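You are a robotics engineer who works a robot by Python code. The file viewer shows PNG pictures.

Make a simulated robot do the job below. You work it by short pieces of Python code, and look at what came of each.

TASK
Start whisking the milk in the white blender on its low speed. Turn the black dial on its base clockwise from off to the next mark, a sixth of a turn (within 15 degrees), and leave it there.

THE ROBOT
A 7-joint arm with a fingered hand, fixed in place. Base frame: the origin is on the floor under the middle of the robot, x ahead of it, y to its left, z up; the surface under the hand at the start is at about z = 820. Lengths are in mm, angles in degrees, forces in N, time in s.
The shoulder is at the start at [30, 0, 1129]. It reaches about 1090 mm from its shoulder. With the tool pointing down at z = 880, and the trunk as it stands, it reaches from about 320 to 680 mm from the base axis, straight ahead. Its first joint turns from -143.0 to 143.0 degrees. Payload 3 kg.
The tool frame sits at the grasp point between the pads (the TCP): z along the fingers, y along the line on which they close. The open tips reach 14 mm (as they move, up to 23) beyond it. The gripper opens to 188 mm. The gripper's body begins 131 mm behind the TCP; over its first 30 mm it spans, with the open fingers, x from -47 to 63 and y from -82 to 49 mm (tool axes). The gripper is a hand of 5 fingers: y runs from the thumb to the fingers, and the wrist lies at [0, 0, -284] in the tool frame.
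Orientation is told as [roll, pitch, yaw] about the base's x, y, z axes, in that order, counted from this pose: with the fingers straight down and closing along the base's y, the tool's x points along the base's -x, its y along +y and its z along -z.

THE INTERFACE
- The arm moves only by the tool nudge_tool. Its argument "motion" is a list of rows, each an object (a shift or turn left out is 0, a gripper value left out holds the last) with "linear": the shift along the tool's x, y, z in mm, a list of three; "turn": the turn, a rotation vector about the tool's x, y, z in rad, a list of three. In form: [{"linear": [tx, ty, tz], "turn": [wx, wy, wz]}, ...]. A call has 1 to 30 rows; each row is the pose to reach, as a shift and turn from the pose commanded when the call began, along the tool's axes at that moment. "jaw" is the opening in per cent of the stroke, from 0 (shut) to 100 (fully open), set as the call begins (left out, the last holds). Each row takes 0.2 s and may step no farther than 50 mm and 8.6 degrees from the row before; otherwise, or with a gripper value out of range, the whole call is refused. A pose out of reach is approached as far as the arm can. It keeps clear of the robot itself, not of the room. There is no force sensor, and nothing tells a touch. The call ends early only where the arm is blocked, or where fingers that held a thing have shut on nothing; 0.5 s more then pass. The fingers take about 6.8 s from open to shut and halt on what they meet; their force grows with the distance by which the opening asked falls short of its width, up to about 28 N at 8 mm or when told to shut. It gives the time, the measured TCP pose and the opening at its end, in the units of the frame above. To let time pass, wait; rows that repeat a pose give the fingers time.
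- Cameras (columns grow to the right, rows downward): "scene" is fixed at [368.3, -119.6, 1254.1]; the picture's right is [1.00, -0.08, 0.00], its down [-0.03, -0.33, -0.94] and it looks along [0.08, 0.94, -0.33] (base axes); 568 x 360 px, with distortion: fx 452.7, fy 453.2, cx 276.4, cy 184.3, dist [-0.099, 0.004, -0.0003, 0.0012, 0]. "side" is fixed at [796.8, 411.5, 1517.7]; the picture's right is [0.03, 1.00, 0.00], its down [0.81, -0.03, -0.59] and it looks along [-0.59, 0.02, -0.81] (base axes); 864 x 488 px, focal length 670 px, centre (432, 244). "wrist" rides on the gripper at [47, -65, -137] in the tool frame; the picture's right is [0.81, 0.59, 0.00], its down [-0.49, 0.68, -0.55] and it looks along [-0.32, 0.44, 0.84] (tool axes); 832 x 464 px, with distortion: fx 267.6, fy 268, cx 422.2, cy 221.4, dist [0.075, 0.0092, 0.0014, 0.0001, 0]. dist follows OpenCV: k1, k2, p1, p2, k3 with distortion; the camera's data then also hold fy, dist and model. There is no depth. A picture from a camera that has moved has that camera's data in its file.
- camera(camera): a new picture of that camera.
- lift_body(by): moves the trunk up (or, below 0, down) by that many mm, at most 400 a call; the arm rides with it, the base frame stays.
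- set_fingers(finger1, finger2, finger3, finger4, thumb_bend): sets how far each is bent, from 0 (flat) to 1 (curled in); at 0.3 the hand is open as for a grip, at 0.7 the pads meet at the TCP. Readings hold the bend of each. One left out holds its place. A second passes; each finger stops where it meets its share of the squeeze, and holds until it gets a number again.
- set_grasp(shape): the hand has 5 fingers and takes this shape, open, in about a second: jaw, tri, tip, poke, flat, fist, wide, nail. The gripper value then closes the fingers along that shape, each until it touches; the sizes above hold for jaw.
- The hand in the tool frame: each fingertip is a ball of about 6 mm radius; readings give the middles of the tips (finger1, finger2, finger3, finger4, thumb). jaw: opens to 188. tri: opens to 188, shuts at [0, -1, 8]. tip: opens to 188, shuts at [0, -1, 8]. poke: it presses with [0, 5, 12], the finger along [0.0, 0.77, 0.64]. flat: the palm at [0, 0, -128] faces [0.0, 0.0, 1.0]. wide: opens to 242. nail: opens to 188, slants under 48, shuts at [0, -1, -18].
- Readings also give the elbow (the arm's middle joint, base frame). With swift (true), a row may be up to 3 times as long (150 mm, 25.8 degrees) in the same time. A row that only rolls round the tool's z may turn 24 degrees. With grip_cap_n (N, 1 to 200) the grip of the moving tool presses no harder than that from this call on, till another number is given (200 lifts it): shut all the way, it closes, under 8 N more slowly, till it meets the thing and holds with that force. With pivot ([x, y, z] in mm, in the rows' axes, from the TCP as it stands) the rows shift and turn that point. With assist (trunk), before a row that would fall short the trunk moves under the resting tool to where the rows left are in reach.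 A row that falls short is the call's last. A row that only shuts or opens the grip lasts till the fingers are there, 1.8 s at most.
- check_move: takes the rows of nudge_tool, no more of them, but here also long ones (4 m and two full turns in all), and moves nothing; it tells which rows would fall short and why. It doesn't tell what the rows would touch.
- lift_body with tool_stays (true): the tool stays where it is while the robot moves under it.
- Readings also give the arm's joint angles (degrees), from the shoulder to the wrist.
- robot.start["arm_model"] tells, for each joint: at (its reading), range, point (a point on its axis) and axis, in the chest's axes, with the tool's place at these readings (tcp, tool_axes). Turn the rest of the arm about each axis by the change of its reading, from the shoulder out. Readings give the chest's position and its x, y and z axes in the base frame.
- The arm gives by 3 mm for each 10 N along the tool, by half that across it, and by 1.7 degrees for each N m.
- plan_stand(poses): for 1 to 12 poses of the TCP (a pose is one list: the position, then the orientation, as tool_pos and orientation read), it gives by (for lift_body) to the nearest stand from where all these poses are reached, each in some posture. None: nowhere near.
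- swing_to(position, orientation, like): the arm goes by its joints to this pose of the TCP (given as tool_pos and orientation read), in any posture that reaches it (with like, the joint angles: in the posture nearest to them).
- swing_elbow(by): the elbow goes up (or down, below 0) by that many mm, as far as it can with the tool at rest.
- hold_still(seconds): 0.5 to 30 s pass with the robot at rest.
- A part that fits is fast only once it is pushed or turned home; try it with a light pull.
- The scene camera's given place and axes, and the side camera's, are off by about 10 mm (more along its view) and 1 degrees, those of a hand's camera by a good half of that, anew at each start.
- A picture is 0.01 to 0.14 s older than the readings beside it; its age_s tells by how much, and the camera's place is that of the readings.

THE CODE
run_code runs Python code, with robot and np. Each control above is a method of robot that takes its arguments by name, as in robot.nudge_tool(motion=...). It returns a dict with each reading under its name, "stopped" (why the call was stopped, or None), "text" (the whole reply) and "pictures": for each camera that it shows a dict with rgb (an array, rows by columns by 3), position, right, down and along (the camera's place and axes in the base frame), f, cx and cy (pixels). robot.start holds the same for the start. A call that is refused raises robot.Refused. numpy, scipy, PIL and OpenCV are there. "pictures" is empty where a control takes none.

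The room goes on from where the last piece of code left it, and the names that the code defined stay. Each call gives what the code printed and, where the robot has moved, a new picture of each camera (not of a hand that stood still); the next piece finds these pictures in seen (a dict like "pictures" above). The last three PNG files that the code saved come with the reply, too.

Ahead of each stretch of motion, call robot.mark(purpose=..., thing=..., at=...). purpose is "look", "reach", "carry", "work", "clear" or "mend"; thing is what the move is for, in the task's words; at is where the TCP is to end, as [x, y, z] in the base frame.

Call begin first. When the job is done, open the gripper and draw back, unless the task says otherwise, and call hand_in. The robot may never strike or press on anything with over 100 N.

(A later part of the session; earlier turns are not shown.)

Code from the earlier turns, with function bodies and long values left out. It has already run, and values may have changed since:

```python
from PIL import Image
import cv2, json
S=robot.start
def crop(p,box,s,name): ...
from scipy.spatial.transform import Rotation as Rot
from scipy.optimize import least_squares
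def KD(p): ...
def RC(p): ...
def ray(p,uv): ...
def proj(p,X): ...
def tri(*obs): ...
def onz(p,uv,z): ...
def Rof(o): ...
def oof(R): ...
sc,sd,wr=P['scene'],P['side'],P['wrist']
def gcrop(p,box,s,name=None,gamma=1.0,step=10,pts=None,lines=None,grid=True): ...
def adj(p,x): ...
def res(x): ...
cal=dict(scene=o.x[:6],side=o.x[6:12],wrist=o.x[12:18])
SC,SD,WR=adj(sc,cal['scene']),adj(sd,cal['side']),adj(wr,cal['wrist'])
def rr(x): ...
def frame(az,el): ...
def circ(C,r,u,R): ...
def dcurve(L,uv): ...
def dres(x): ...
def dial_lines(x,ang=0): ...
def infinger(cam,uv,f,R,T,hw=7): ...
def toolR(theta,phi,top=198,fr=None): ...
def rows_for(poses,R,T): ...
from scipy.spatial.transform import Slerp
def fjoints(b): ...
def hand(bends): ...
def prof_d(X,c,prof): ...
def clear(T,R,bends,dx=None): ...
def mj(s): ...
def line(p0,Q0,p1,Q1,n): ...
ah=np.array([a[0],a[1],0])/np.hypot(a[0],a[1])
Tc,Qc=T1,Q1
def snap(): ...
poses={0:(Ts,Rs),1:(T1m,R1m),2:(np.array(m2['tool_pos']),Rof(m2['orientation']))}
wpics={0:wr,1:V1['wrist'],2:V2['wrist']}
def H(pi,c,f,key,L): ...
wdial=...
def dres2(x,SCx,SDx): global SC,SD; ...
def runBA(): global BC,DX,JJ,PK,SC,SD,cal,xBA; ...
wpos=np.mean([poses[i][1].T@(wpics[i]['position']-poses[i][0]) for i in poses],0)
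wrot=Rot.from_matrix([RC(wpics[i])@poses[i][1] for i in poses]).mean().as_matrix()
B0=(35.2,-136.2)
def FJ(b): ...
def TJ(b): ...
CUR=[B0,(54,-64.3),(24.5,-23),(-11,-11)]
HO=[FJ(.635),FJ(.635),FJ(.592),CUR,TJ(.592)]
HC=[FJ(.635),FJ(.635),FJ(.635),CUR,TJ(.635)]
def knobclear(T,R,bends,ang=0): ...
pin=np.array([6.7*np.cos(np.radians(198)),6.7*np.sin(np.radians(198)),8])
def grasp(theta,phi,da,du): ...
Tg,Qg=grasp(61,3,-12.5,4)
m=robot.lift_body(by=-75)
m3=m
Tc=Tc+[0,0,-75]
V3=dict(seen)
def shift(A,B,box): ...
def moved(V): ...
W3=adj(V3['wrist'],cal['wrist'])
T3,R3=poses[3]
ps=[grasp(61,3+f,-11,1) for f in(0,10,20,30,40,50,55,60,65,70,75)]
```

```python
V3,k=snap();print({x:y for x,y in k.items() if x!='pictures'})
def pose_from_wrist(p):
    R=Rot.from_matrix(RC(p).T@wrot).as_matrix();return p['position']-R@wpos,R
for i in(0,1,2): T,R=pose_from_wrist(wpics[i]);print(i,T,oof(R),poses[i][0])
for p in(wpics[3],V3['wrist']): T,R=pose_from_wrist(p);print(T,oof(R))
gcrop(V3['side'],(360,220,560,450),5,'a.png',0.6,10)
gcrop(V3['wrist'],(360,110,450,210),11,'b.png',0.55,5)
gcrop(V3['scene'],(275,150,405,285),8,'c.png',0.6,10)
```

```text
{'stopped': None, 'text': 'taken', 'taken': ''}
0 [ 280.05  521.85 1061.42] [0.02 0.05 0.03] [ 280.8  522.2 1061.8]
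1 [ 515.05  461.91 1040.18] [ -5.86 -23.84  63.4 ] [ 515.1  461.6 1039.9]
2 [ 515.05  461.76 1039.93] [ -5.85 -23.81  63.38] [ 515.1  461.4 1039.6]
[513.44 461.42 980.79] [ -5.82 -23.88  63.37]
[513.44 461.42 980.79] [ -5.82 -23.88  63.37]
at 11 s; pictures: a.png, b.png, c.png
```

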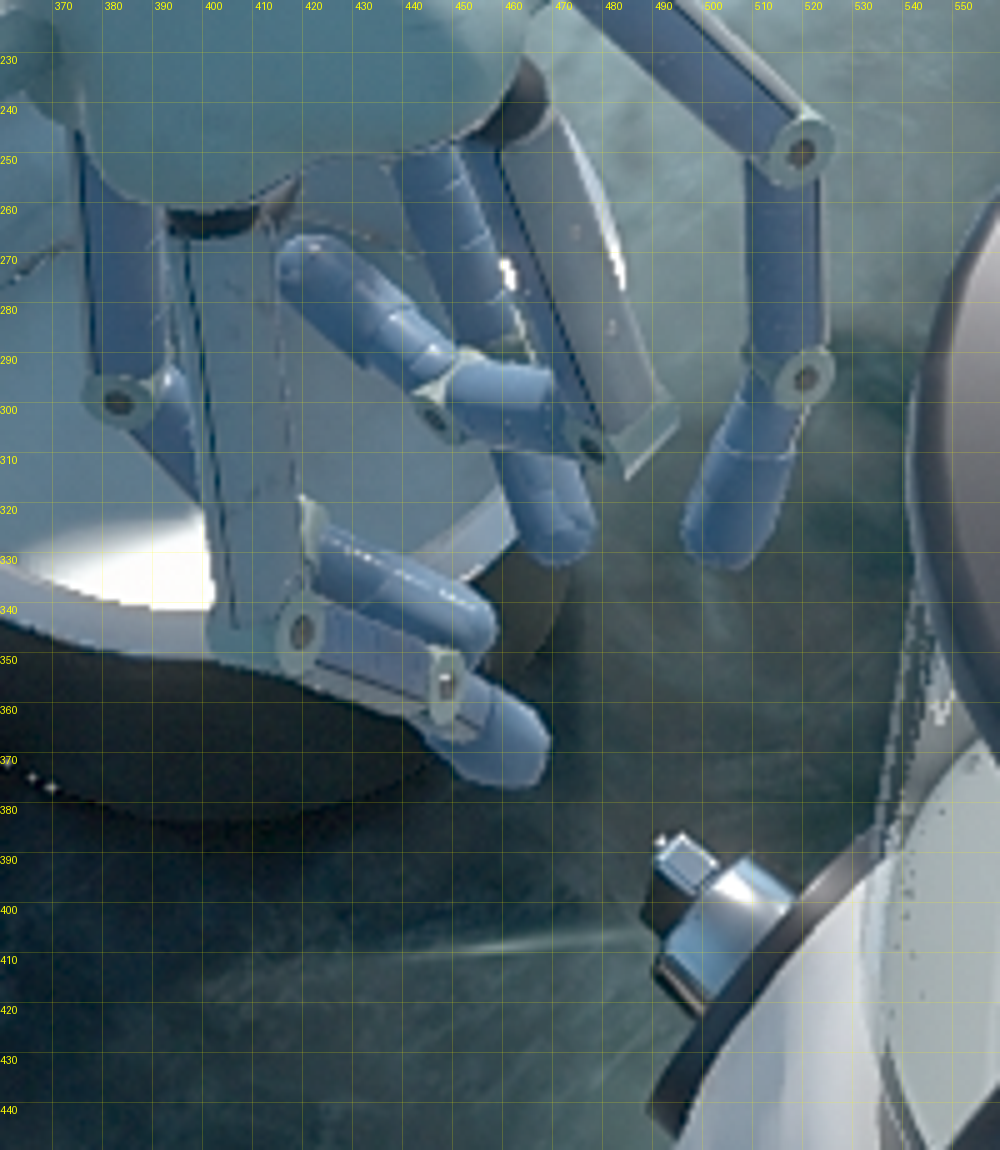

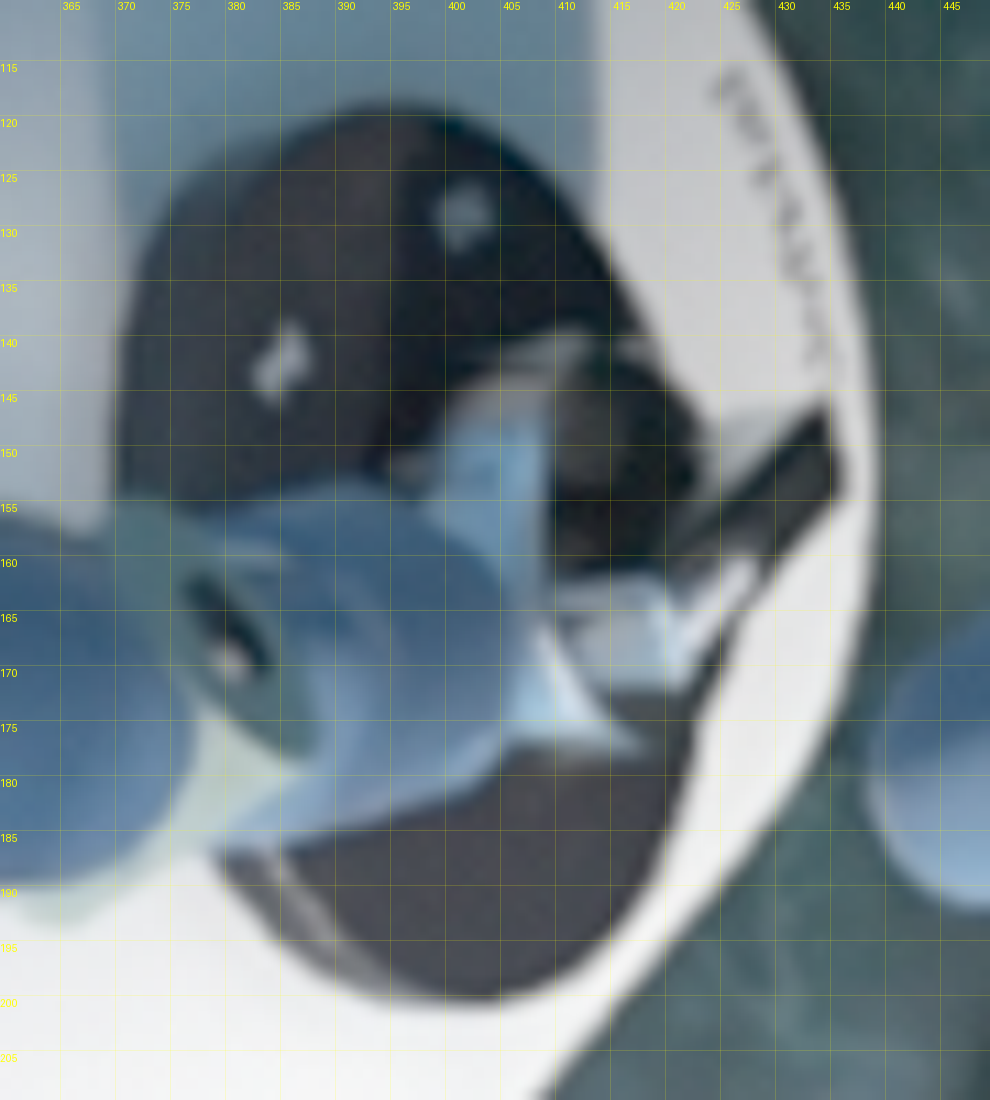

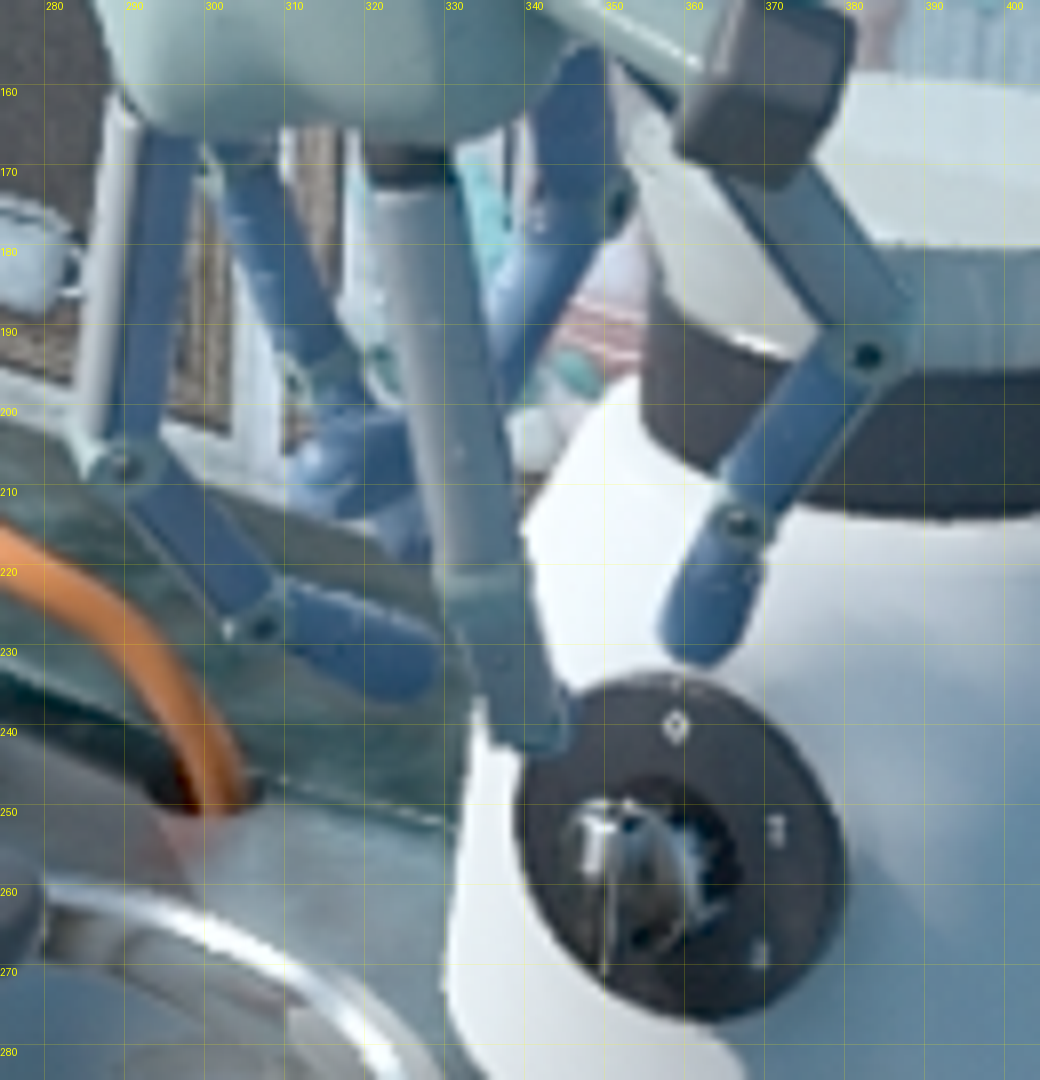

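```python
poses[3]=pose_from_wrist(V3['wrist'])
H(3,'sd','th','t60',[(420,346),(448.8,356.6)]);H(3,'sd','f3','f60',[(519.8,250),(520.7,295.2)]);H(3,'sd','f1','f63',[(383.4,300.2)]);H(3,'sd','f4','c1',[(478.2,309),(446,303.6)])
H(3,'sc','th','t60',[(383,194),(367,215.2)]);H(3,'sc','f2','f63',[(290,207.3),(307.3,228)]);H(3,'wr','th','t60',[None,(380.2,167)])
wdial[3]=dict(marks=[None,(385.1,142.6),(401.6,129.2)],plate=[(396,118.7),(405,122.5),(414,132.5),(422.5,180),(418,191),(410,199),(402,201)],
  bar=[((1,1,0),(408.5,162)),((1,-1,0),(411,172.3)),((1,1,1),(419.5,161.7)),((1,-1,1),(422,172.3)),((-1,1,1),(434.2,145.7)),((-1,-1,1),(436.3,155))])
runBA()
q=least_squares(rr,[400,395,925,88]);print('rim',q.x);PC=q.x[:2]
def commanded(m):
    # the commanded pose, from check_move's predicted fingertips (nothing moves)
    ft=np.array(m['fingertips']);A=[];B=[]
    for l in([0,0,0],[100.3,0,-50.2],[-100.6,0,-50.7],[0,100.4,-100.4],[0.5,-100.8,-100.9]):
        k=robot.check_move(motion=[dict(linear=l)]);key=[x for x in k if x.startswith('fingertips at')]
        v=k[key[0]] if key else json.loads(k['text'].split('(base frame): ')[1].split('\n')[0])
        A+=list(ft+l);B+=list(v)
    A,B=np.array(A),np.array(B);R=Rot.align_vectors(B-B.mean(0),A-A.mean(0))[0].as_matrix();T=B.mean(0)-R@A.mean(0)
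    print('commanded',T,oof(R),'rms',np.std(A@R.T+T-B));return T,R
Tc,Qc=commanded(m3)
CUR=[B0,JJ[('c1',0)],JJ[('c1',1)],(-39,-65)]
HO=[FJ(.63),FJ(.63),FJ(.601),CUR,TJ(.602)];HC=[FJ(.63),FJ(.63),FJ(.635),CUR,TJ(.635)]
for thh,p0 in((61,2),(64,2),(66,0)):
    T,Q=grasp(thh,p0,-11,0.5);print(thh,p0,'open',clear(T,Q,HO,DX),knobclear(T,Q,HO))
    for f in(30,62):
        T,Q=grasp(thh,p0+f,-11,0.5);print('    ',f,clear(T,Q,HC,DX))
    print(robot.check_move(motion=rows_for([grasp(thh,p0+f,-11,.5) for f in(0,10,20,30,40,50,55,60,65,70,75)],Qc,Tc))['text'][:150])
```

```text
cost 57.57632203412964 317 119
[[ 2.2   5.13  5.38  0.34 -0.66  0.09]
 [-0.4   5.99 -7.43 -0.32 -0.43 -0.31]
 [ 0.13 -3.25 -2.6  -0.07  0.21  0.54]]
dial [556.78 500.29 904.09  44.26   3.17  35.14  15.15  16.63  10.22   4.29  14.52  27.05] [0.66 0.61 1.08 0.36 0.46 0.26 0.44 0.39 0.44 0.22 0.42 0.31]
[6.97 6.6 ] {('c1', 0): array([ 36.96, -61.35]), ('c1', 1): array([-10.52, -40.87]), ('c92', 0): array([ 52.13, -61.63]), ('c92', 1): array([ 27.47, -20.69]), ('f59', 0): array([ 66.63, -66.21]), ('f59', 1): array([ 54.67, -19.86]), ('f60', 0): array([ 66.66, -66.82]), ('f60', 1): array([ 54.1 , -20.61]), ('f61', 0): array([ 64.66, -65.57]), ('f61', 1): array([ 51.67, -19.63]), ('f63', 0): array([ 61.44, -66.54]), ('f63', 1): array([ 47.39, -20.36]), ('o', 0): array([ 80.29, -73.58]), ('o', 1): array([ 96.01, -28.09]), ('t59', 0): array([ 69.58, -67.48]), ('t59', 1): array([ 45.36, -26.16]), ('t60', 0): array([ 68.55, -68.36]), ('t60', 1): array([ 44.26, -27.23])}
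[[ 0.08 -0.57 -0.31 -0.01  0.07 -0.03]
 [-0.39  0.19 -0.06 -0.01  0.03 -0.04]
 [-0.52  0.18  0.11 -0.01 -0.01 -0.02]
 [ 1.36  0.05 -0.22  0.02 -0.    0.02]]
[616.54 559.  ] [402.71 396.18 963.98]
rim [402.29 396.33 915.57  90.92]
commanded [515.34 461.73 982.05] [ -5.97 -23.79  63.47] rms 0.5236877128737093
61 2 open {'pan': (8.5, 'f2'), 'bl': (11.2, 'f3'), 'plate': (2.4, 'th'), 'top': (67.2, 'f1')} {'f1': (10.6, 4.7), 'f2': (10.6, 5.4), 'f3': (6.7, 17.4), 'f4': (32.3, 24.6), 'th': (6.9, 17.7)}
     30 {'pan': (18.4, 'f2'), 'bl': (10.3, 'th'), 'plate': (4.4, 'th'), 'top': (62.4, 'f1')}
     62 {'pan': (24.3, 'f1'), 'bl': (8.7, 'th'), 'plate': (4.4, 'th'), 'top': (46.7, 'cam')}
would fall short: row 10, 11 (row 10: joint 2 at its end (1 is at the shoulder); short by 1.0 mm and 4.0 degrees; the last pose is in reach with the t
64 2 open {'pan': (11.8, 'f2'), 'bl': (11.1, 'f3'), 'plate': (2.4, 'th'), 'top': (68.5, 'f1')} {'f1': (11.1, 5.1), 'f2': (11.1, 5.7), 'f3': (6.7, 17.4), 'f4': (31.9, 24.7), 'th': (6.9, 17.7)}
     30 {'pan': (21.0, 'f2'), 'bl': (10.3, 'th'), 'plate': (4.4, 'th'), 'top': (63.4, 'f1')}
     62 {'pan': (27.3, 'f2'), 'bl': (8.7, 'th'), 'plate': (4.4, 'th'), 'top': (48.6, 'cam')}
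would fall short: row 9, 10, 11 (row 9: joint 2 at its end (1 is at the shoulder); short by 3.0 mm and 5.0 degrees; the last pose is in reach with the
66 0 open {'pan': (13.2, 'f2'), 'bl': (11.1, 'f3'), 'plate': (2.3, 'th'), 'top': (69.7, 'f1')} {'f1': (11.5, 5.6), 'f2': (11.5, 5.6), 'f3': (6.7, 17.5), 'f4': (31.6, 24.8), 'th': (6.9, 17.7)}
     30 {'pan': (22.2, 'f2'), 'bl': (10.4, 'th'), 'plate': (4.4, 'th'), 'top': (64.3, 'f1')}
     62 {'pan': (28.5, 'f2'), 'bl': (8.8, 'th'), 'plate': (4.4, 'th'), 'top': (55.1, 'cam')}
would fall short: row 8, 9, 10, 11 (row 8: joint 2 at its end (1 is at the shoulder); short by 1.0 mm and 4.0 degrees; no clear posture reaches the la
at 11 s; pictures: scene, wrist, side
```

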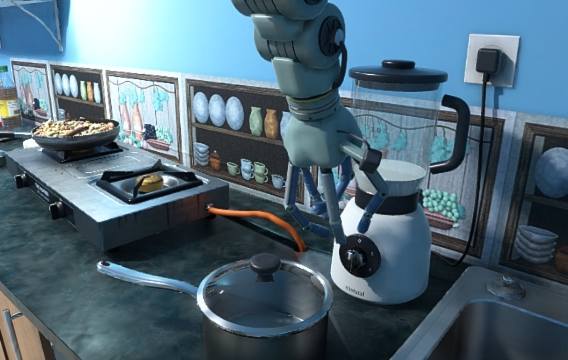

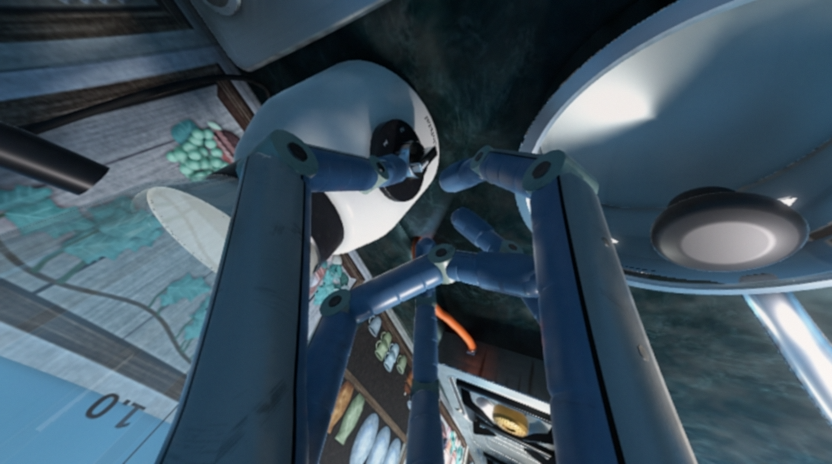

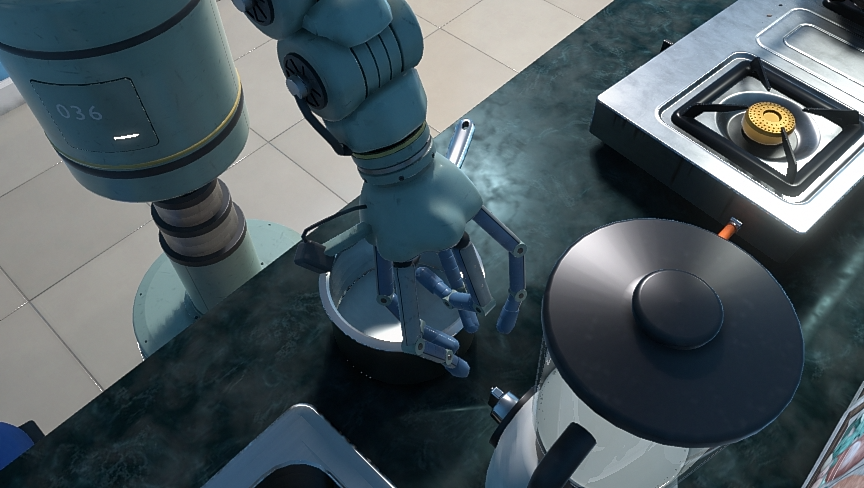

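```python
AM=S['arm_model'];q0=np.array(AM['at']);PT=np.array(AM['point']);AX=np.array(AM['axis']);RG=np.array(AM['range'])
def fk(q,chest):
    R=np.eye(3);t=np.zeros(3);pts=[]
    for i in range(7):
        pts.append(R@PT[i]+t)
        Ri=Rot.from_rotvec(AX[i]*np.radians(q[i]-q0[i])).as_matrix();t=t+R@(PT[i]-Ri@PT[i]);R=R@Ri
    return R@np.array(AM['tcp'])+t+chest,R@np.array(AM['tool_axes']).T,np.array(pts)+chest
def ik(T,Q,q,chest):
    def e(x):
        p,R,_=fk(x,chest);return np.r_[p-T,300*Rot.from_matrix(R@Q.T).as_rotvec(),.01*(x-q)*np.linalg.norm(AX,axis=1)]
    s=least_squares(e,np.clip(q,RG[:,0]+.01,RG[:,1]-.01),bounds=(RG[:,0],RG[:,1]));return s.x,np.linalg.norm(s.fun[:6])
print(fk(m3['joint angles'],np.array(m3['chest position']))[::2])
for dz in(0,-40):
    qq=np.array(m3['joint angles']);ch=np.array(m3['chest position'])+[0,0,dz];print(dz)
    for f in(0,15,30,45,60,70,80):
        T,Q=grasp(62,f,-11,.5);qq,e=ik(T,Q,qq,ch);print(f,qq,round(e,2),fk(qq,ch)[2][[3,5]].ravel())
for thh in(60,62,63):
    k=robot.check_move(motion=rows_for([grasp(thh,f,-11,.5) for f in(0,10,20,30,40,50,54,58,60,62,64,66,68,70,72,74)],Qc,Tc));print(thh,k['text'].split('\n')[0])
```

```text
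(array([479.53, 437.12, 993.22]), array([[  29.7 ,   -0.9 , 1085.4 ],
       [  59.06,   48.34, 1275.3 ],
       [ 107.48,  131.46, 1349.06],
       [ 304.36,  243.92, 1419.41],
       [ 341.37,  281.47, 1389.64],
       [ 402.02,  347.81, 1251.32],
       [ 418.4 ,  366.66, 1196.76]]))
0
0 [ -53.11   25.33    7.69    7.21   -1.03   16.65 -114.42] 0.0 [ 320.14  286.6  1295.42  456.8   402.73 1167.26]
15 [ -45.72   26.15    8.8     6.54   19.92   18.52 -128.84] 0.0 [ 359.43  239.56 1280.04  502.53  355.12 1158.56]
30 [ -37.13   28.66    7.63    3.97   37.1    22.38 -133.61] 0.0 [ 386.46  194.92 1234.92  544.44  310.09 1133.09]
45 [ -25.81   32.67    3.43   -0.74   50.49   26.09 -127.45] 10.2 [ 394.99  146.48 1162.96  566.89  266.85 1095.48]
60 [ -22.59   34.15    4.1     0.3    64.21   26.53 -132.05] 32.6 [ 395.15  116.79 1137.47  565.54  229.49 1054.66]
70 [ -21.15   35.19    4.43    1.04   72.73   27.02 -134.44] 48.49 [ 391.17  102.14 1120.15  558.9   210.41 1026.69]
80 [ -20.26   36.25    4.68    1.78   80.91   27.66 -136.19] 64.57 [ 384.6    91.47 1102.94  548.42  195.91  998.8 ]
-40
0 [ -54.2    23.44    8.58    8.05   -3.24   17.33 -114.09] 0.0 [ 316.89  283.57 1288.96  456.8   402.73 1167.26]
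15 [ -47.79   24.2    10.42    7.37   16.77   19.15 -128.04] 0.0 [ 355.31  238.43 1273.87  502.53  355.12 1158.56]
30 [ -40.44   26.41   10.24    5.53   34.45   22.59 -134.43] 0.0 [ 384.4   197.63 1234.72  544.44  310.09 1133.09]
45 [ -25.82   31.34    3.51   -0.74   49.69   27.33 -124.5 ] 1.58 [ 401.47  148.98 1146.58  577.69  270.06 1092.93]
60 [ -22.46   32.94    4.14    0.27   63.5    27.57 -128.79] 21.81 [ 402.97  118.76 1118.41  578.39  232.27 1048.16]
70 [ -20.97   34.05    4.46    1.     72.14   27.93 -131.17] 36.23 [ 399.61  103.92 1099.25  572.68  213.13 1017.33]
80 [ -20.06   35.19    4.69    1.75   80.46   28.45 -133.01] 50.88 [ 393.45   93.23 1080.2   562.81  198.79  986.59]
60 would fall short: row 16 (row 16: joint 2 at its end (1 is at the shoulder); short by 2.0 mm and 3.0 degrees; the last pose is in reach with the trunk moved by -50.0 mm; with assist the robot looks for a place from which the rows are in reach)
62 would fall short: row 14, 15, 16 (row 14: joint 2 at its end (1 is at the shoulder); short by 1.0 mm and 4.0 degrees; the last pose is in reach with the trunk moved by -50.0 mm; with assist the robot looks for a place from which the rows are in reach)
63 would fall short: row 13, 14, 15, 16 (row 13: joint 2 at its end (1 is at the shoulder); short by 2.0 mm and 4.0 degrees; the last pose is in reach with the trunk moved by -100.0 mm; with assist the robot looks for a place from which the rows are in reach)
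at 11 s; pictures: scene, wrist, side
```

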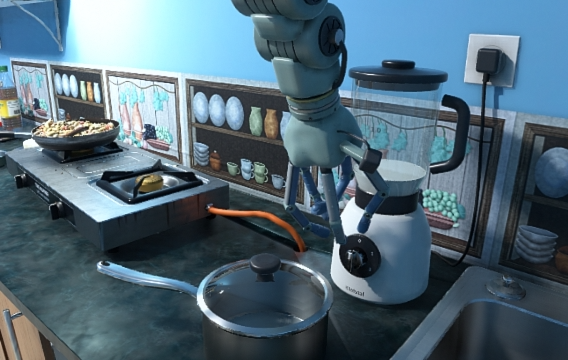

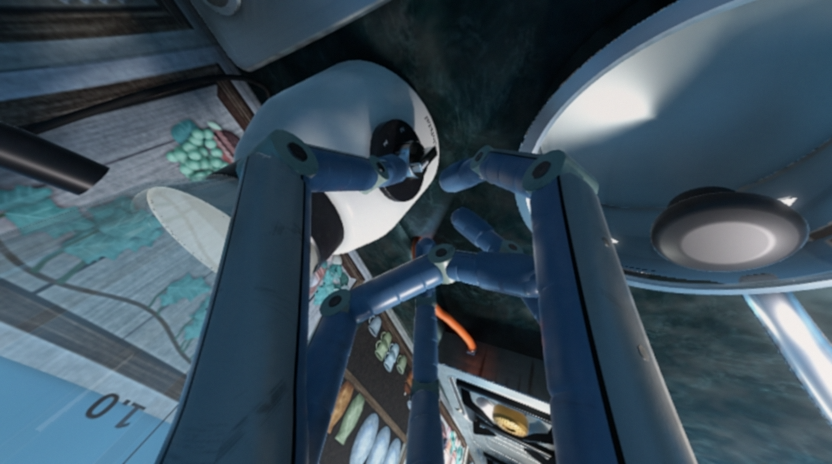

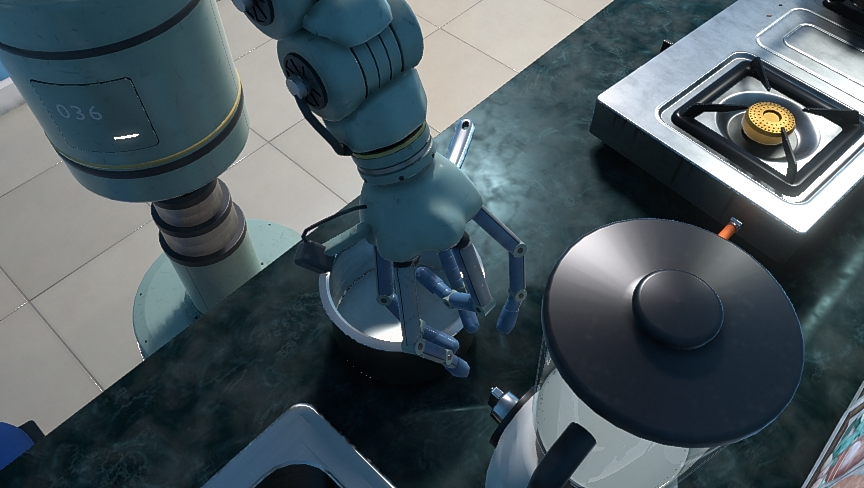

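```python
Tg,Qg=grasp(61,0,-11.8,2.5)
a,r,u=frame(DX[3],DX[4]);C=DX[:3]
ctrl=Tg+np.array([0,0,45])-8*ah
sl=Slerp([0,1],Rot.from_matrix([Qc,Qg]));n=12;path=[]
for i in range(1,n+1):
    s=mj(i/n);path.append(((1-s)**2*Tc+2*s*(1-s)*ctrl+s*s*Tg,sl(s).as_matrix()))
cl=[clear(p,Q,HO,DX) for p,Q in path]
for (p,Q),c in zip(path,cl): print(p,c,min(min(v) for v in knobclear(p,Q,HO).values()))
assert min(c['pan'][0] for c in cl)>7 and min(c['plate'][0] for c in cl)>2.5
robot.mark(purpose="reach",thing="black dial on the blender's base",at=[float(v) for v in Tg])
m=robot.nudge_tool(motion=rows_for(path,Qc,Tc));print(m['text']);m4=m;Tc,Qc=Tg,Qg;print(Tg,oof(Qg))
```

```text
[516.14 462.44 981.04] {'pan': (46.5, 'f2'), 'bl': (54.5, 'th'), 'plate': (55.6, 'th'), 'top': (139.2, 'f1')} 57.1
[518.3  464.36 978.16] {'pan': (45.2, 'f2'), 'bl': (50.9, 'th'), 'plate': (51.8, 'th'), 'top': (136.3, 'f1')} 53.1
[521.41 467.1  973.59] {'pan': (42.9, 'f2'), 'bl': (45.7, 'th'), 'plate': (45.9, 'th'), 'top': (131.7, 'f1')} 47.0
[525.01 470.31 967.5 ] {'pan': (39.4, 'f2'), 'bl': (39.4, 'th'), 'plate': (38.7, 'th'), 'top': (125.6, 'f1')} 39.4
[528.72 473.63 960.09] {'pan': (34.8, 'f2'), 'bl': (33.1, 'th'), 'plate': (30.8, 'th'), 'top': (118.2, 'f1')} 30.8
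[532.2  476.77 951.65] {'pan': (29.0, 'f2'), 'bl': (27.8, 'th'), 'plate': (22.7, 'th'), 'top': (109.8, 'f1')} 22.2
[535.23 479.52 942.62] {'pan': (23.4, 'f2'), 'bl': (23.2, 'th'), 'plate': (15.4, 'th'), 'top': (100.8, 'f1')} 14.6
[537.67 481.77 933.54] {'pan': (19.3, 'f2'), 'bl': (19.3, 'th'), 'plate': (10.0, 'th'), 'top': (91.7, 'f1')} 10.4
[539.48 483.46 925.1 ] {'pan': (15.5, 'f2'), 'bl': (16.1, 'f3'), 'plate': (6.9, 'th'), 'top': (83.3, 'f1')} 8.1
[540.7  484.62 918.08] {'pan': (12.1, 'f2'), 'bl': (13.8, 'f3'), 'plate': (4.9, 'th'), 'top': (76.3, 'f1')} 6.6
[541.39 485.3  913.28] {'pan': (9.6, 'f2'), 'bl': (12.5, 'f3'), 'plate': (3.6, 'th'), 'top': (71.5, 'f1')} 5.8
[541.62 485.52 911.52] {'pan': (8.5, 'f2'), 'bl': (12.0, 'f3'), 'plate': (3.2, 'th'), 'top': (69.8, 'f2')} 5.5
time: 13.4
tool_pos: [541.2, 486.5, 911.8]
orientation: [-8.4, -24.4, 63.7]
finger_gap: 16.5
shape: fingers
bend: [0.63, 0.63, 0.6, 1.0, 0.6]
fingertips: [[21.8, -7.5, 8.3], [13.3, 18.2, 7.5], [-17.6, 23.4, 8.1], [37.4, 12.2, -68.3], [0.4, -29.3, 8.2]]
joint angles: [-61.7, 22.3, 14.5, 13.2, -10.8, 10.8, -111.9]
elbow: [320.5, 281.4, 1317.4]
joints allow a turn about the tool's z of: [60.0, -60.0]
trunk travel left (down, up): [-194.0, 296.0]
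chest position: [-0.3, -0.9, 1170.4]
chest axes: [[1.0, 0.0, 0.0], [0.0, 1.0, 0.0], [0.0, 0.0, 1.0]]
[541.62 485.52 911.52] [ -8.51 -24.48  64.11]
at 13 s; pictures: scene, wrist, side
```

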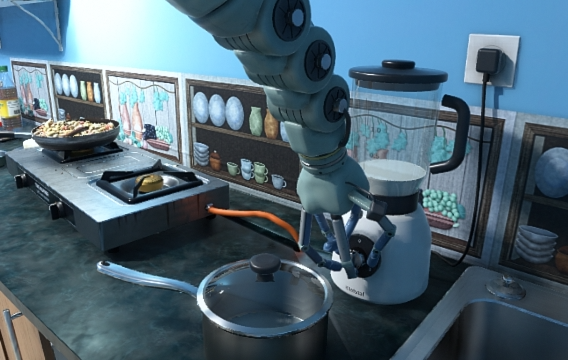

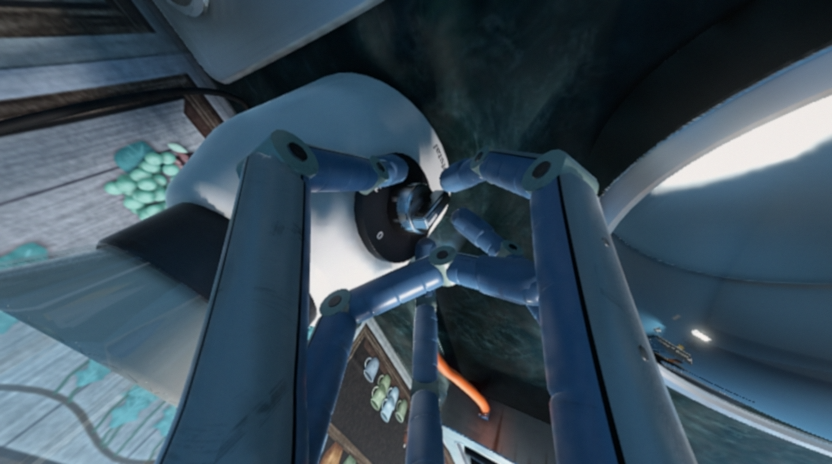

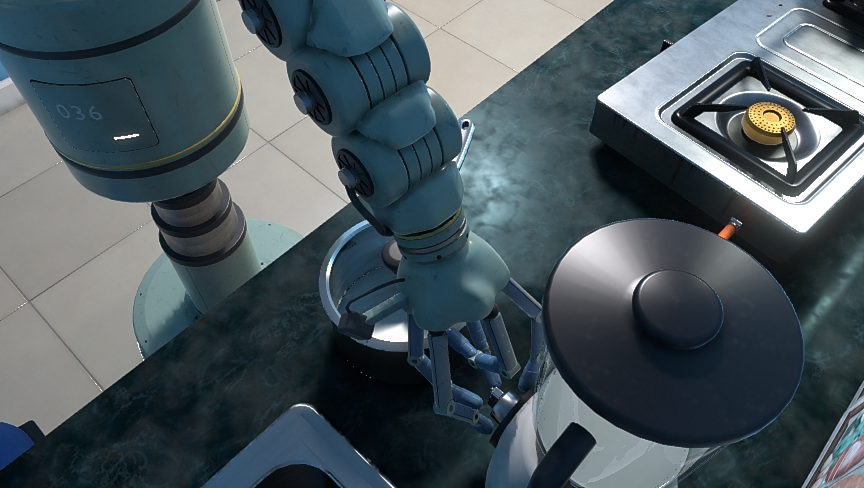

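```python
V4=dict(seen);moved(V4);poses[4]=pose_from_wrist(V4['wrist']);T4,R4=poses[4];print(T4,oof(R4))
W4=adj(V4['wrist'],cal['wrist']);tp=np.array(m4['fingertips'])@R4.T+T4
print((tp-C)@np.array([a,r,u]).T)
A=gcrop(V4['side'],(455,355,555,455),7,None,0.55,5,lines=[proj(SD,L) for L in dial_lines(DX)],pts=proj(SD,tp),grid=False)
B=gcrop(V4['side'],(455,355,555,455),7,None,0.55,10)
def side_by(L,name):
    im=Image.new('RGB',(sum(i.width for i in L),max(i.height for i in L)));x=0
    for i in L: im.paste(i,(x,0));x+=i.width
    im.save(name)
side_by([A,B],'a.png')
gcrop(W4,(350,145,475,275),9,'b.png',0.55,10,lines=[proj(W4,L) for L in dial_lines(DX)],pts=proj(W4,tp))
gcrop(V4['scene'],(290,205,405,300),9,'c.png',0.55,10,pts=proj(SC,tp))
```

```text
blender lid (array([-0.04,  0.04], dtype=float32), 1.0) blender base (array([0.15, 0.07], dtype=float32), 1.0) pan (array([0.05, 0.01], dtype=float32), 1.0)
[541.24 485.52 910.27] [ -8.32 -24.4   63.85]
[[-33.91  13.53 -11.2 ]
 [-34.09 -13.54 -10.36]
 [ -9.42 -27.92   2.56]
 [-89.17  -0.42  45.82]
 [-10.28  27.76   1.93]]
at 13 s; pictures: a.png, b.png, c.png
```

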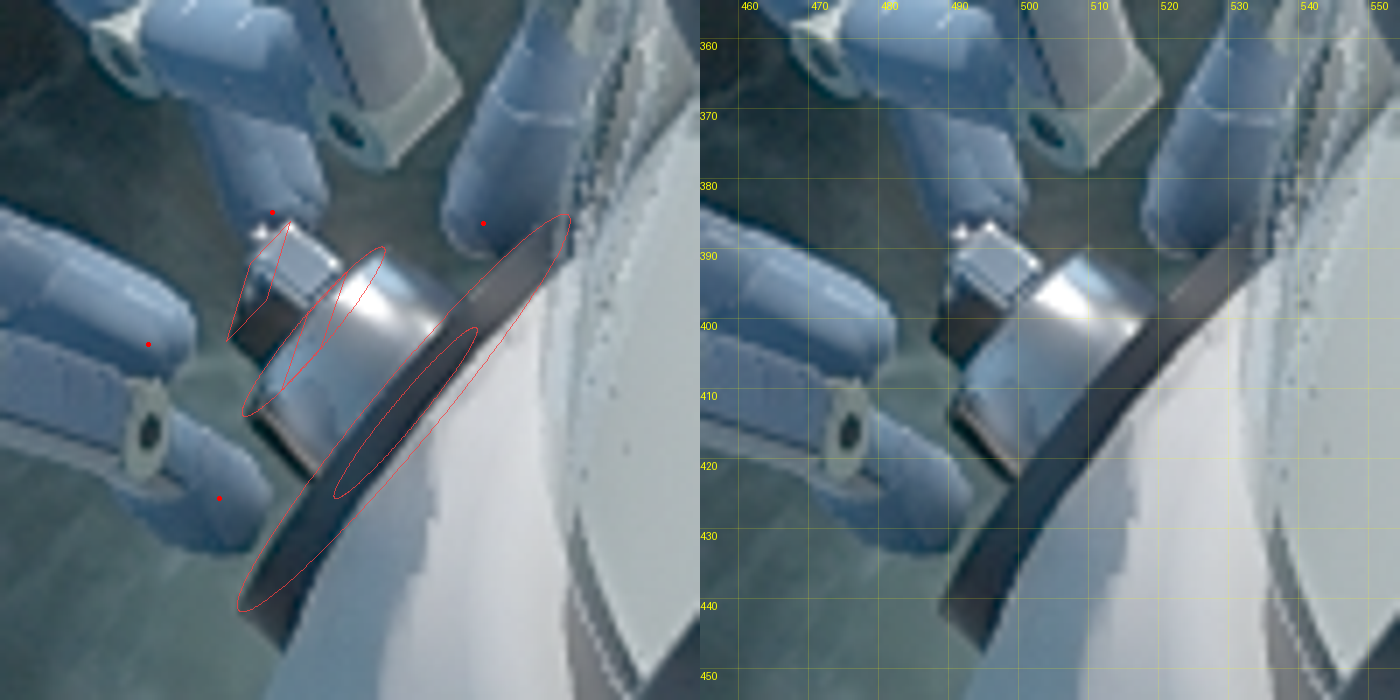

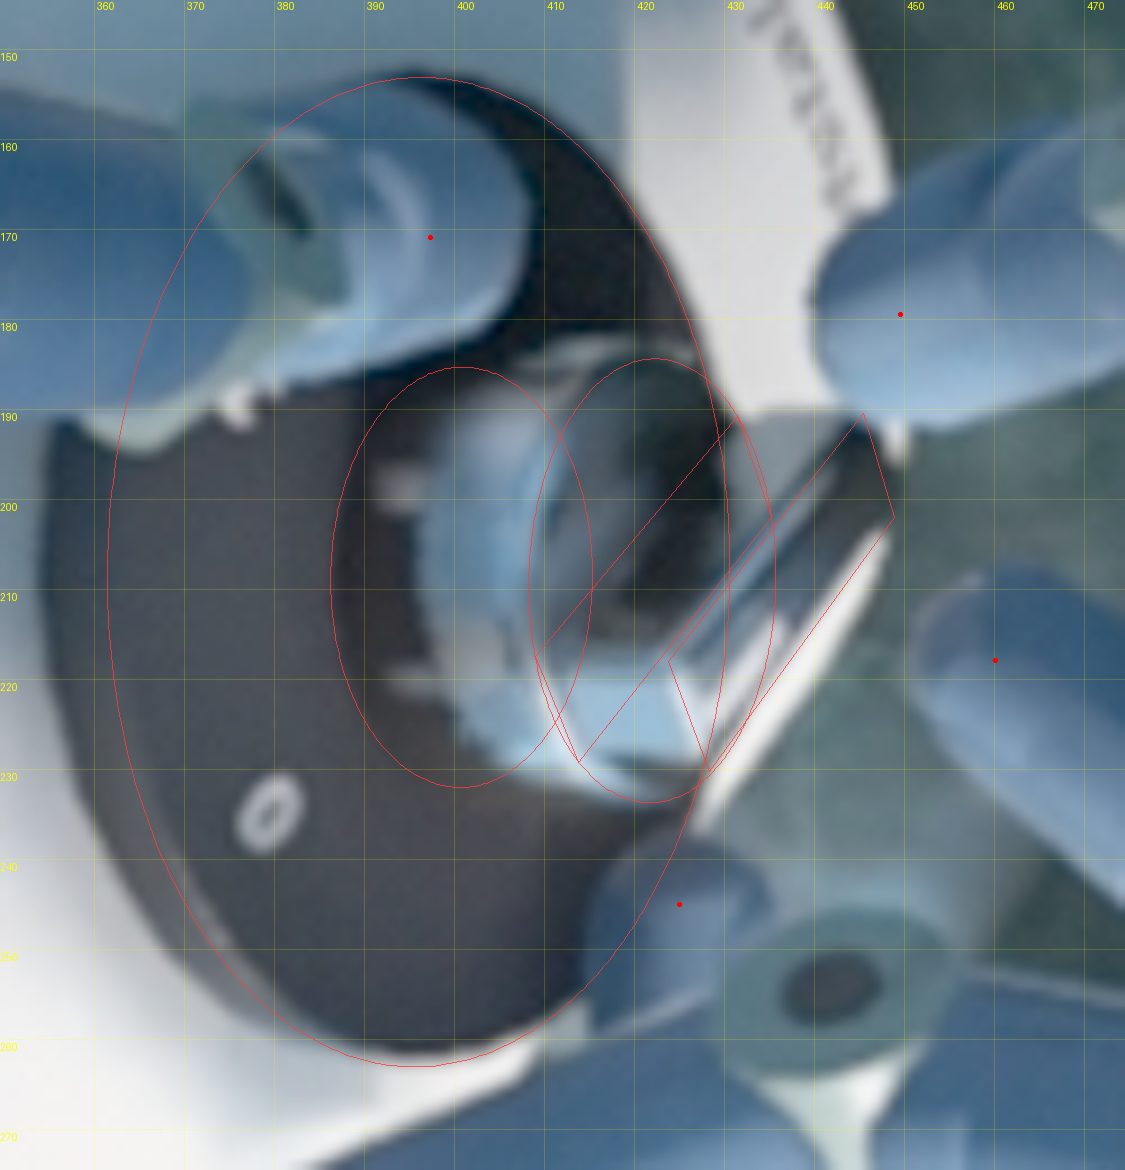

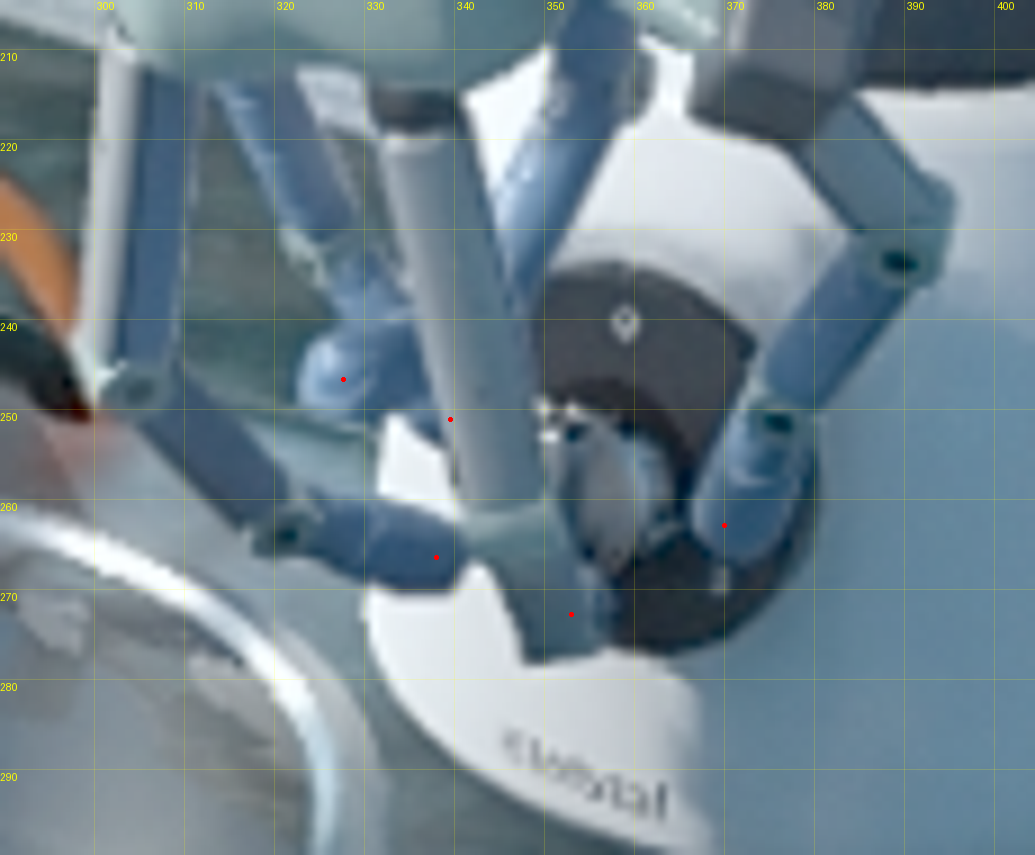

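```python
m=robot.set_fingers(finger3=0.66,thumb_bend=0.66);print(m['text']);m5=m
V5,k=snap();moved(V5)
def show(V,m,ang=0):
    T,R=pose_from_wrist(V['wrist']);print(T,oof(R));W=adj(V['wrist'],cal['wrist']);tp=np.array(m['fingertips'])@R.T+T
    Q=Rot.from_rotvec(a*np.radians(ang))
    print((tp-C)@np.array([a,Q.apply(r),Q.apply(u)]).T)
    A=gcrop(V['side'],(455,355,555,455),7,None,0.55,5,lines=[proj(SD,L) for L in dial_lines(DX,ang)],pts=proj(SD,tp),grid=False)
    B=gcrop(V['scene'],(325,222,395,292),10,None,0.55,10,pts=proj(SC,tp),grid=False)
    side_by([A,B],'a.png')
    side_by([gcrop(W,(350,145,475,275),6,None,0.55,10,lines=[proj(W,L) for L in dial_lines(DX,ang)],pts=proj(W,tp),grid=False),gcrop(W,(350,145,475,275),6,None,0.55,10)],'b.png')
show(V5,m5)
```

```text
time: 14.6
tool_pos: [543.5, 484.9, 911.0]
orientation: [-8.5, -24.4, 63.7]
finger_gap: 9.9
shape: fingers
bend: [0.63, 0.63, 0.63, 1.0, 0.66]
fingertips: [[21.8, -7.5, 8.3], [13.3, 18.2, 7.5], [-13.3, 18.5, 9.3], [37.4, 12.2, -68.3], [0.1, -18.8, 8.2]]
joint angles: [-61.6, 22.3, 14.5, 13.3, -11.0, 10.8, -111.9]
elbow: [320.6, 279.0, 1321.4]
trunk travel left (down, up): [-194.0, 296.0]
chest position: [-0.2, -1.1, 1170.4]
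chest axes: [[1.0, 0.0, -0.0001], [0.0, 1.0, 0.0002], [0.0001, -0.0002, 1.0]]
blender lid (array([-0.04,  0.02], dtype=float32), 1.0) blender base (array([0.16, 0.09], dtype=float32), 1.0) pan (array([0.05, 0.02], dtype=float32), 1.0)
[541.97 483.64 910.7 ] [ -8.36 -24.37  63.81]
[[-34.74  15.38 -10.81]
 [-34.9  -11.68  -9.99]
 [-11.92 -20.08   0.61]
 [-89.97   1.35  46.22]
 [-13.67  19.53   0.91]]
at 15 s; pictures: scene, wrist, side, a.png, b.png
```

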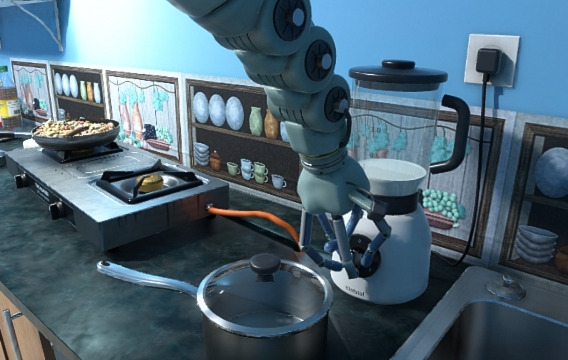

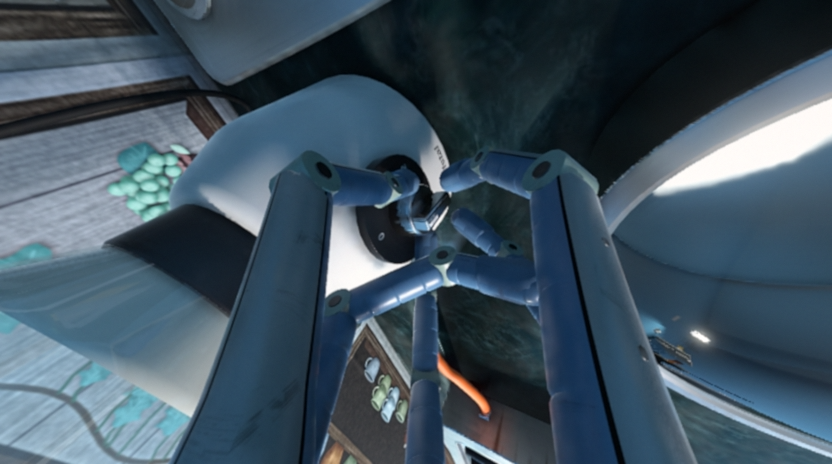

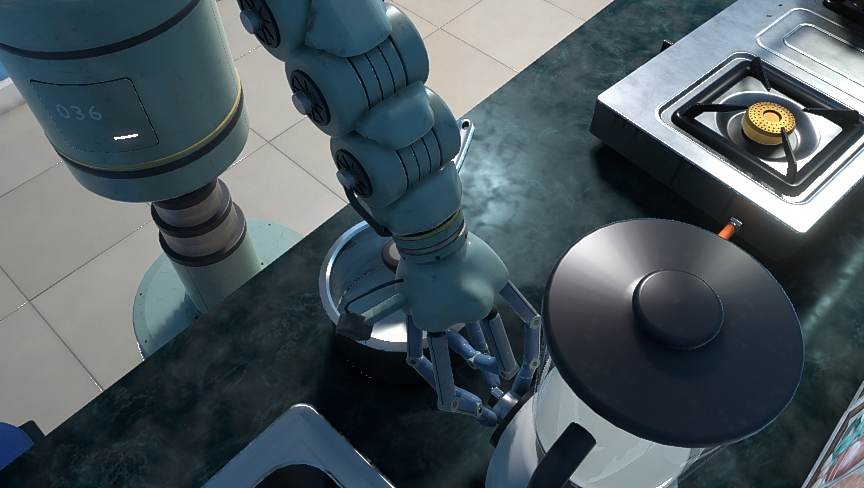

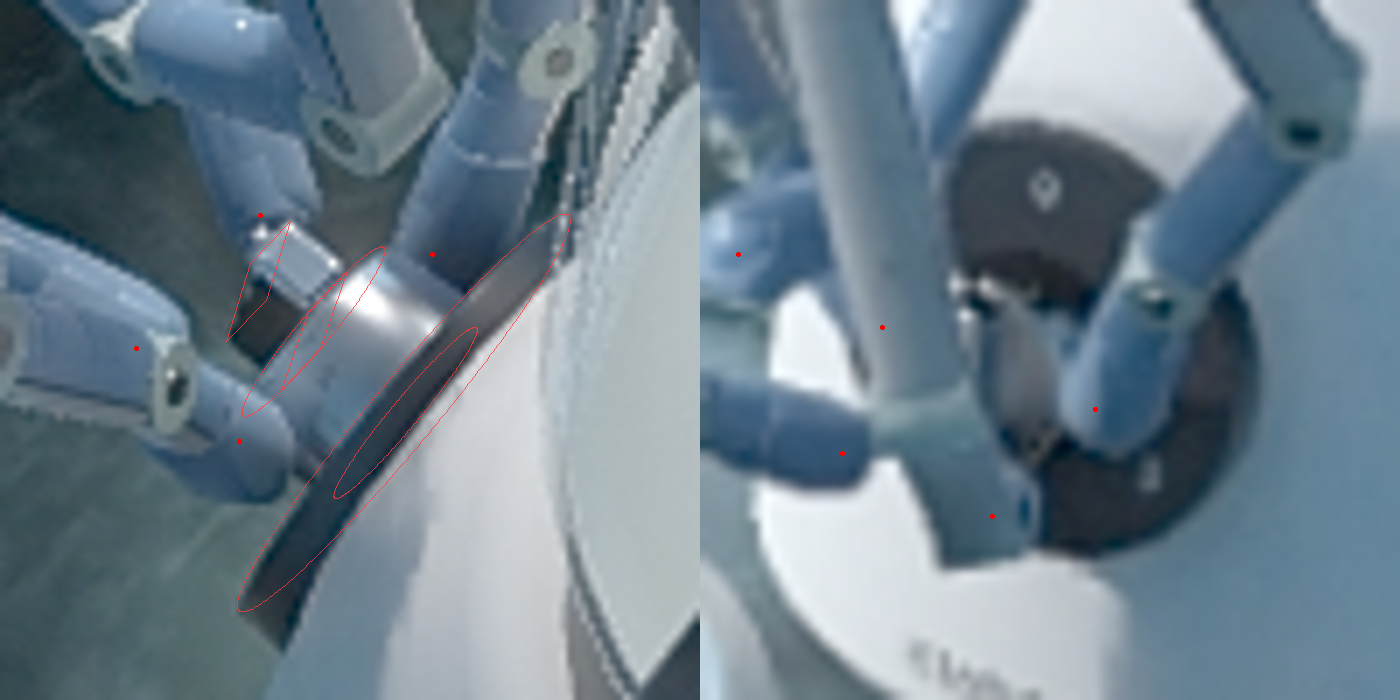

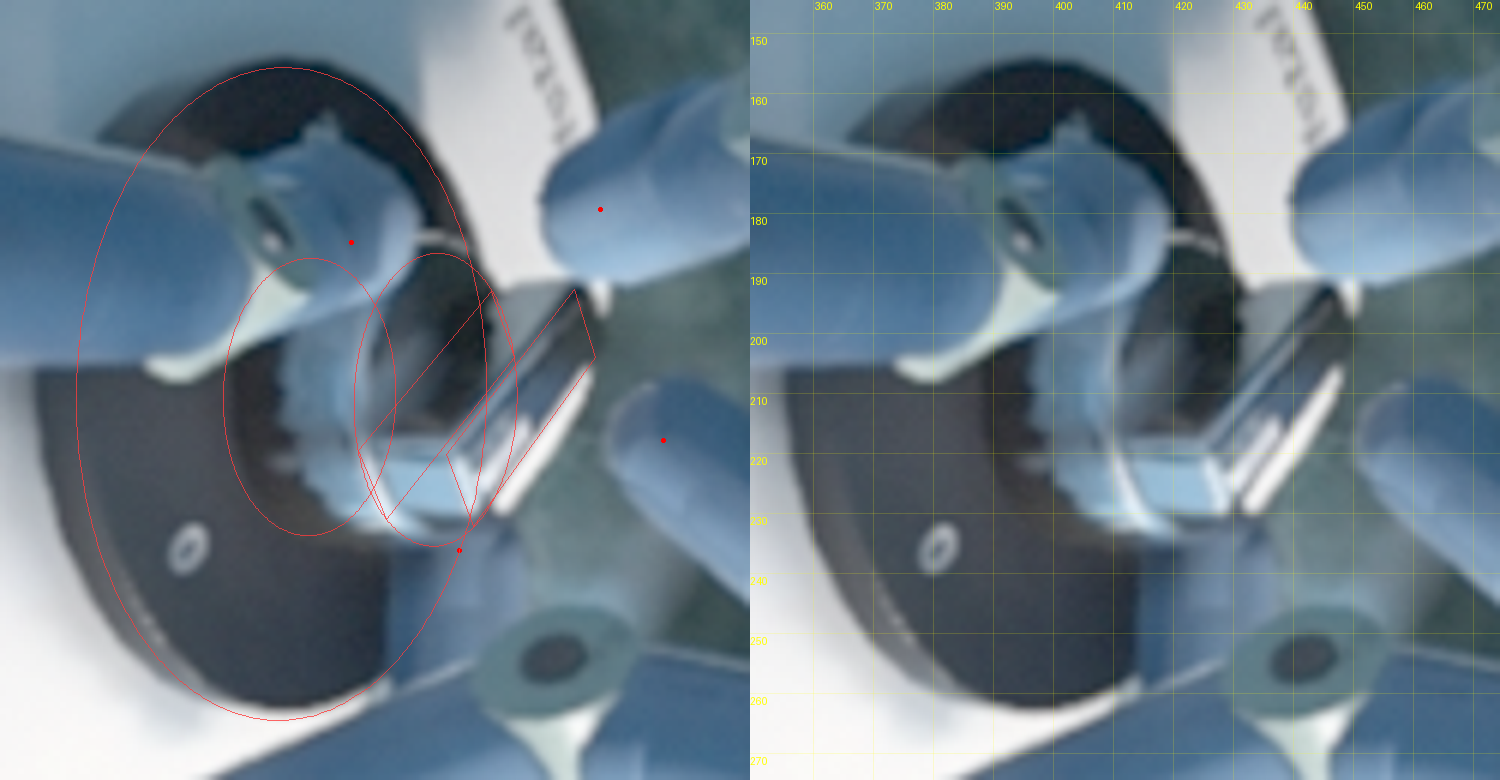

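```python
Tp,Qp=Tc.copy(),Qc.copy()
def turnpose(ang):
    Q=Rot.from_rotvec(a*np.radians(ang)).as_matrix();ease=min(1,ang/10)
    return C+Q@(Tp+ease*(0.9*r+0.3*a)-C),Q@Qp
n=26;path=[turnpose(61*mj(i/n)) for i in range(1,n+1)]
rows=rows_for(path,Qc,Tc)
k=robot.check_move(motion=rows);print(k['text'].split('\n')[0])
assert k['text'].startswith('every row')
robot.mark(purpose="work",thing="black dial on the blender's base",at=[float(v) for v in path[-1][0]])
m=robot.nudge_tool(motion=rows);print(m['text']);m6=m;Tc,Qc=path[-1];print(Tc,oof(Qc))
V6,k=snap()
print('lid',shift(sd,V6['side'],(600,250,810,400)),'pan',shift(sc,V6['scene'],(190,305,290,350)))
show(V6,m6,60)
```

```text
every row is in reach
time: 20.1
tool_pos: [546.0, 479.9, 907.4]
orientation: [59.8, -26.3, 27.7]
finger_gap: 9.1
shape: fingers
bend: [0.63, 0.63, 0.62, 1.0, 0.66]
fingertips: [[21.8, -7.5, 8.3], [13.3, 18.2, 7.5], [-13.6, 18.8, 10.1], [37.4, 12.2, -68.3], [0.5, -18.0, 9.6]]
joint angles: [-29.5, 34.1, 9.3, 3.1, 68.4, 27.4, -143.2]
elbow: [445.3, 133.3, 1150.6]
joints allow a turn about the tool's z of: [310.0, -30.0]
trunk travel left (down, up): [-194.0, 296.0]
chest position: [0.2, -0.8, 1170.6]
chest axes: [[1.0, 0.0002, -0.0005], [-0.0002, 1.0, -0.0001], [0.0005, 0.0001, 1.0]]
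[545.8  481.35 907.5 ] [ 59.78 -26.56  27.8 ]
lid (array([-0.05,  0.  ], dtype=float32), 1.0) pan (array([ 0.03, -0.03], dtype=float32), 1.0)
[545.9 479.2 905.9] [ 59.94 -26.4   27.77]
[[-34.7   16.79  -9.65]
 [-34.93 -10.26  -8.33]
 [-11.43 -18.9    1.85]
 [-90.02   3.97  47.57]
 [-13.5   20.43   0.5 ]]
at 21 s; pictures: scene, wrist, side, a.png, b.png
```

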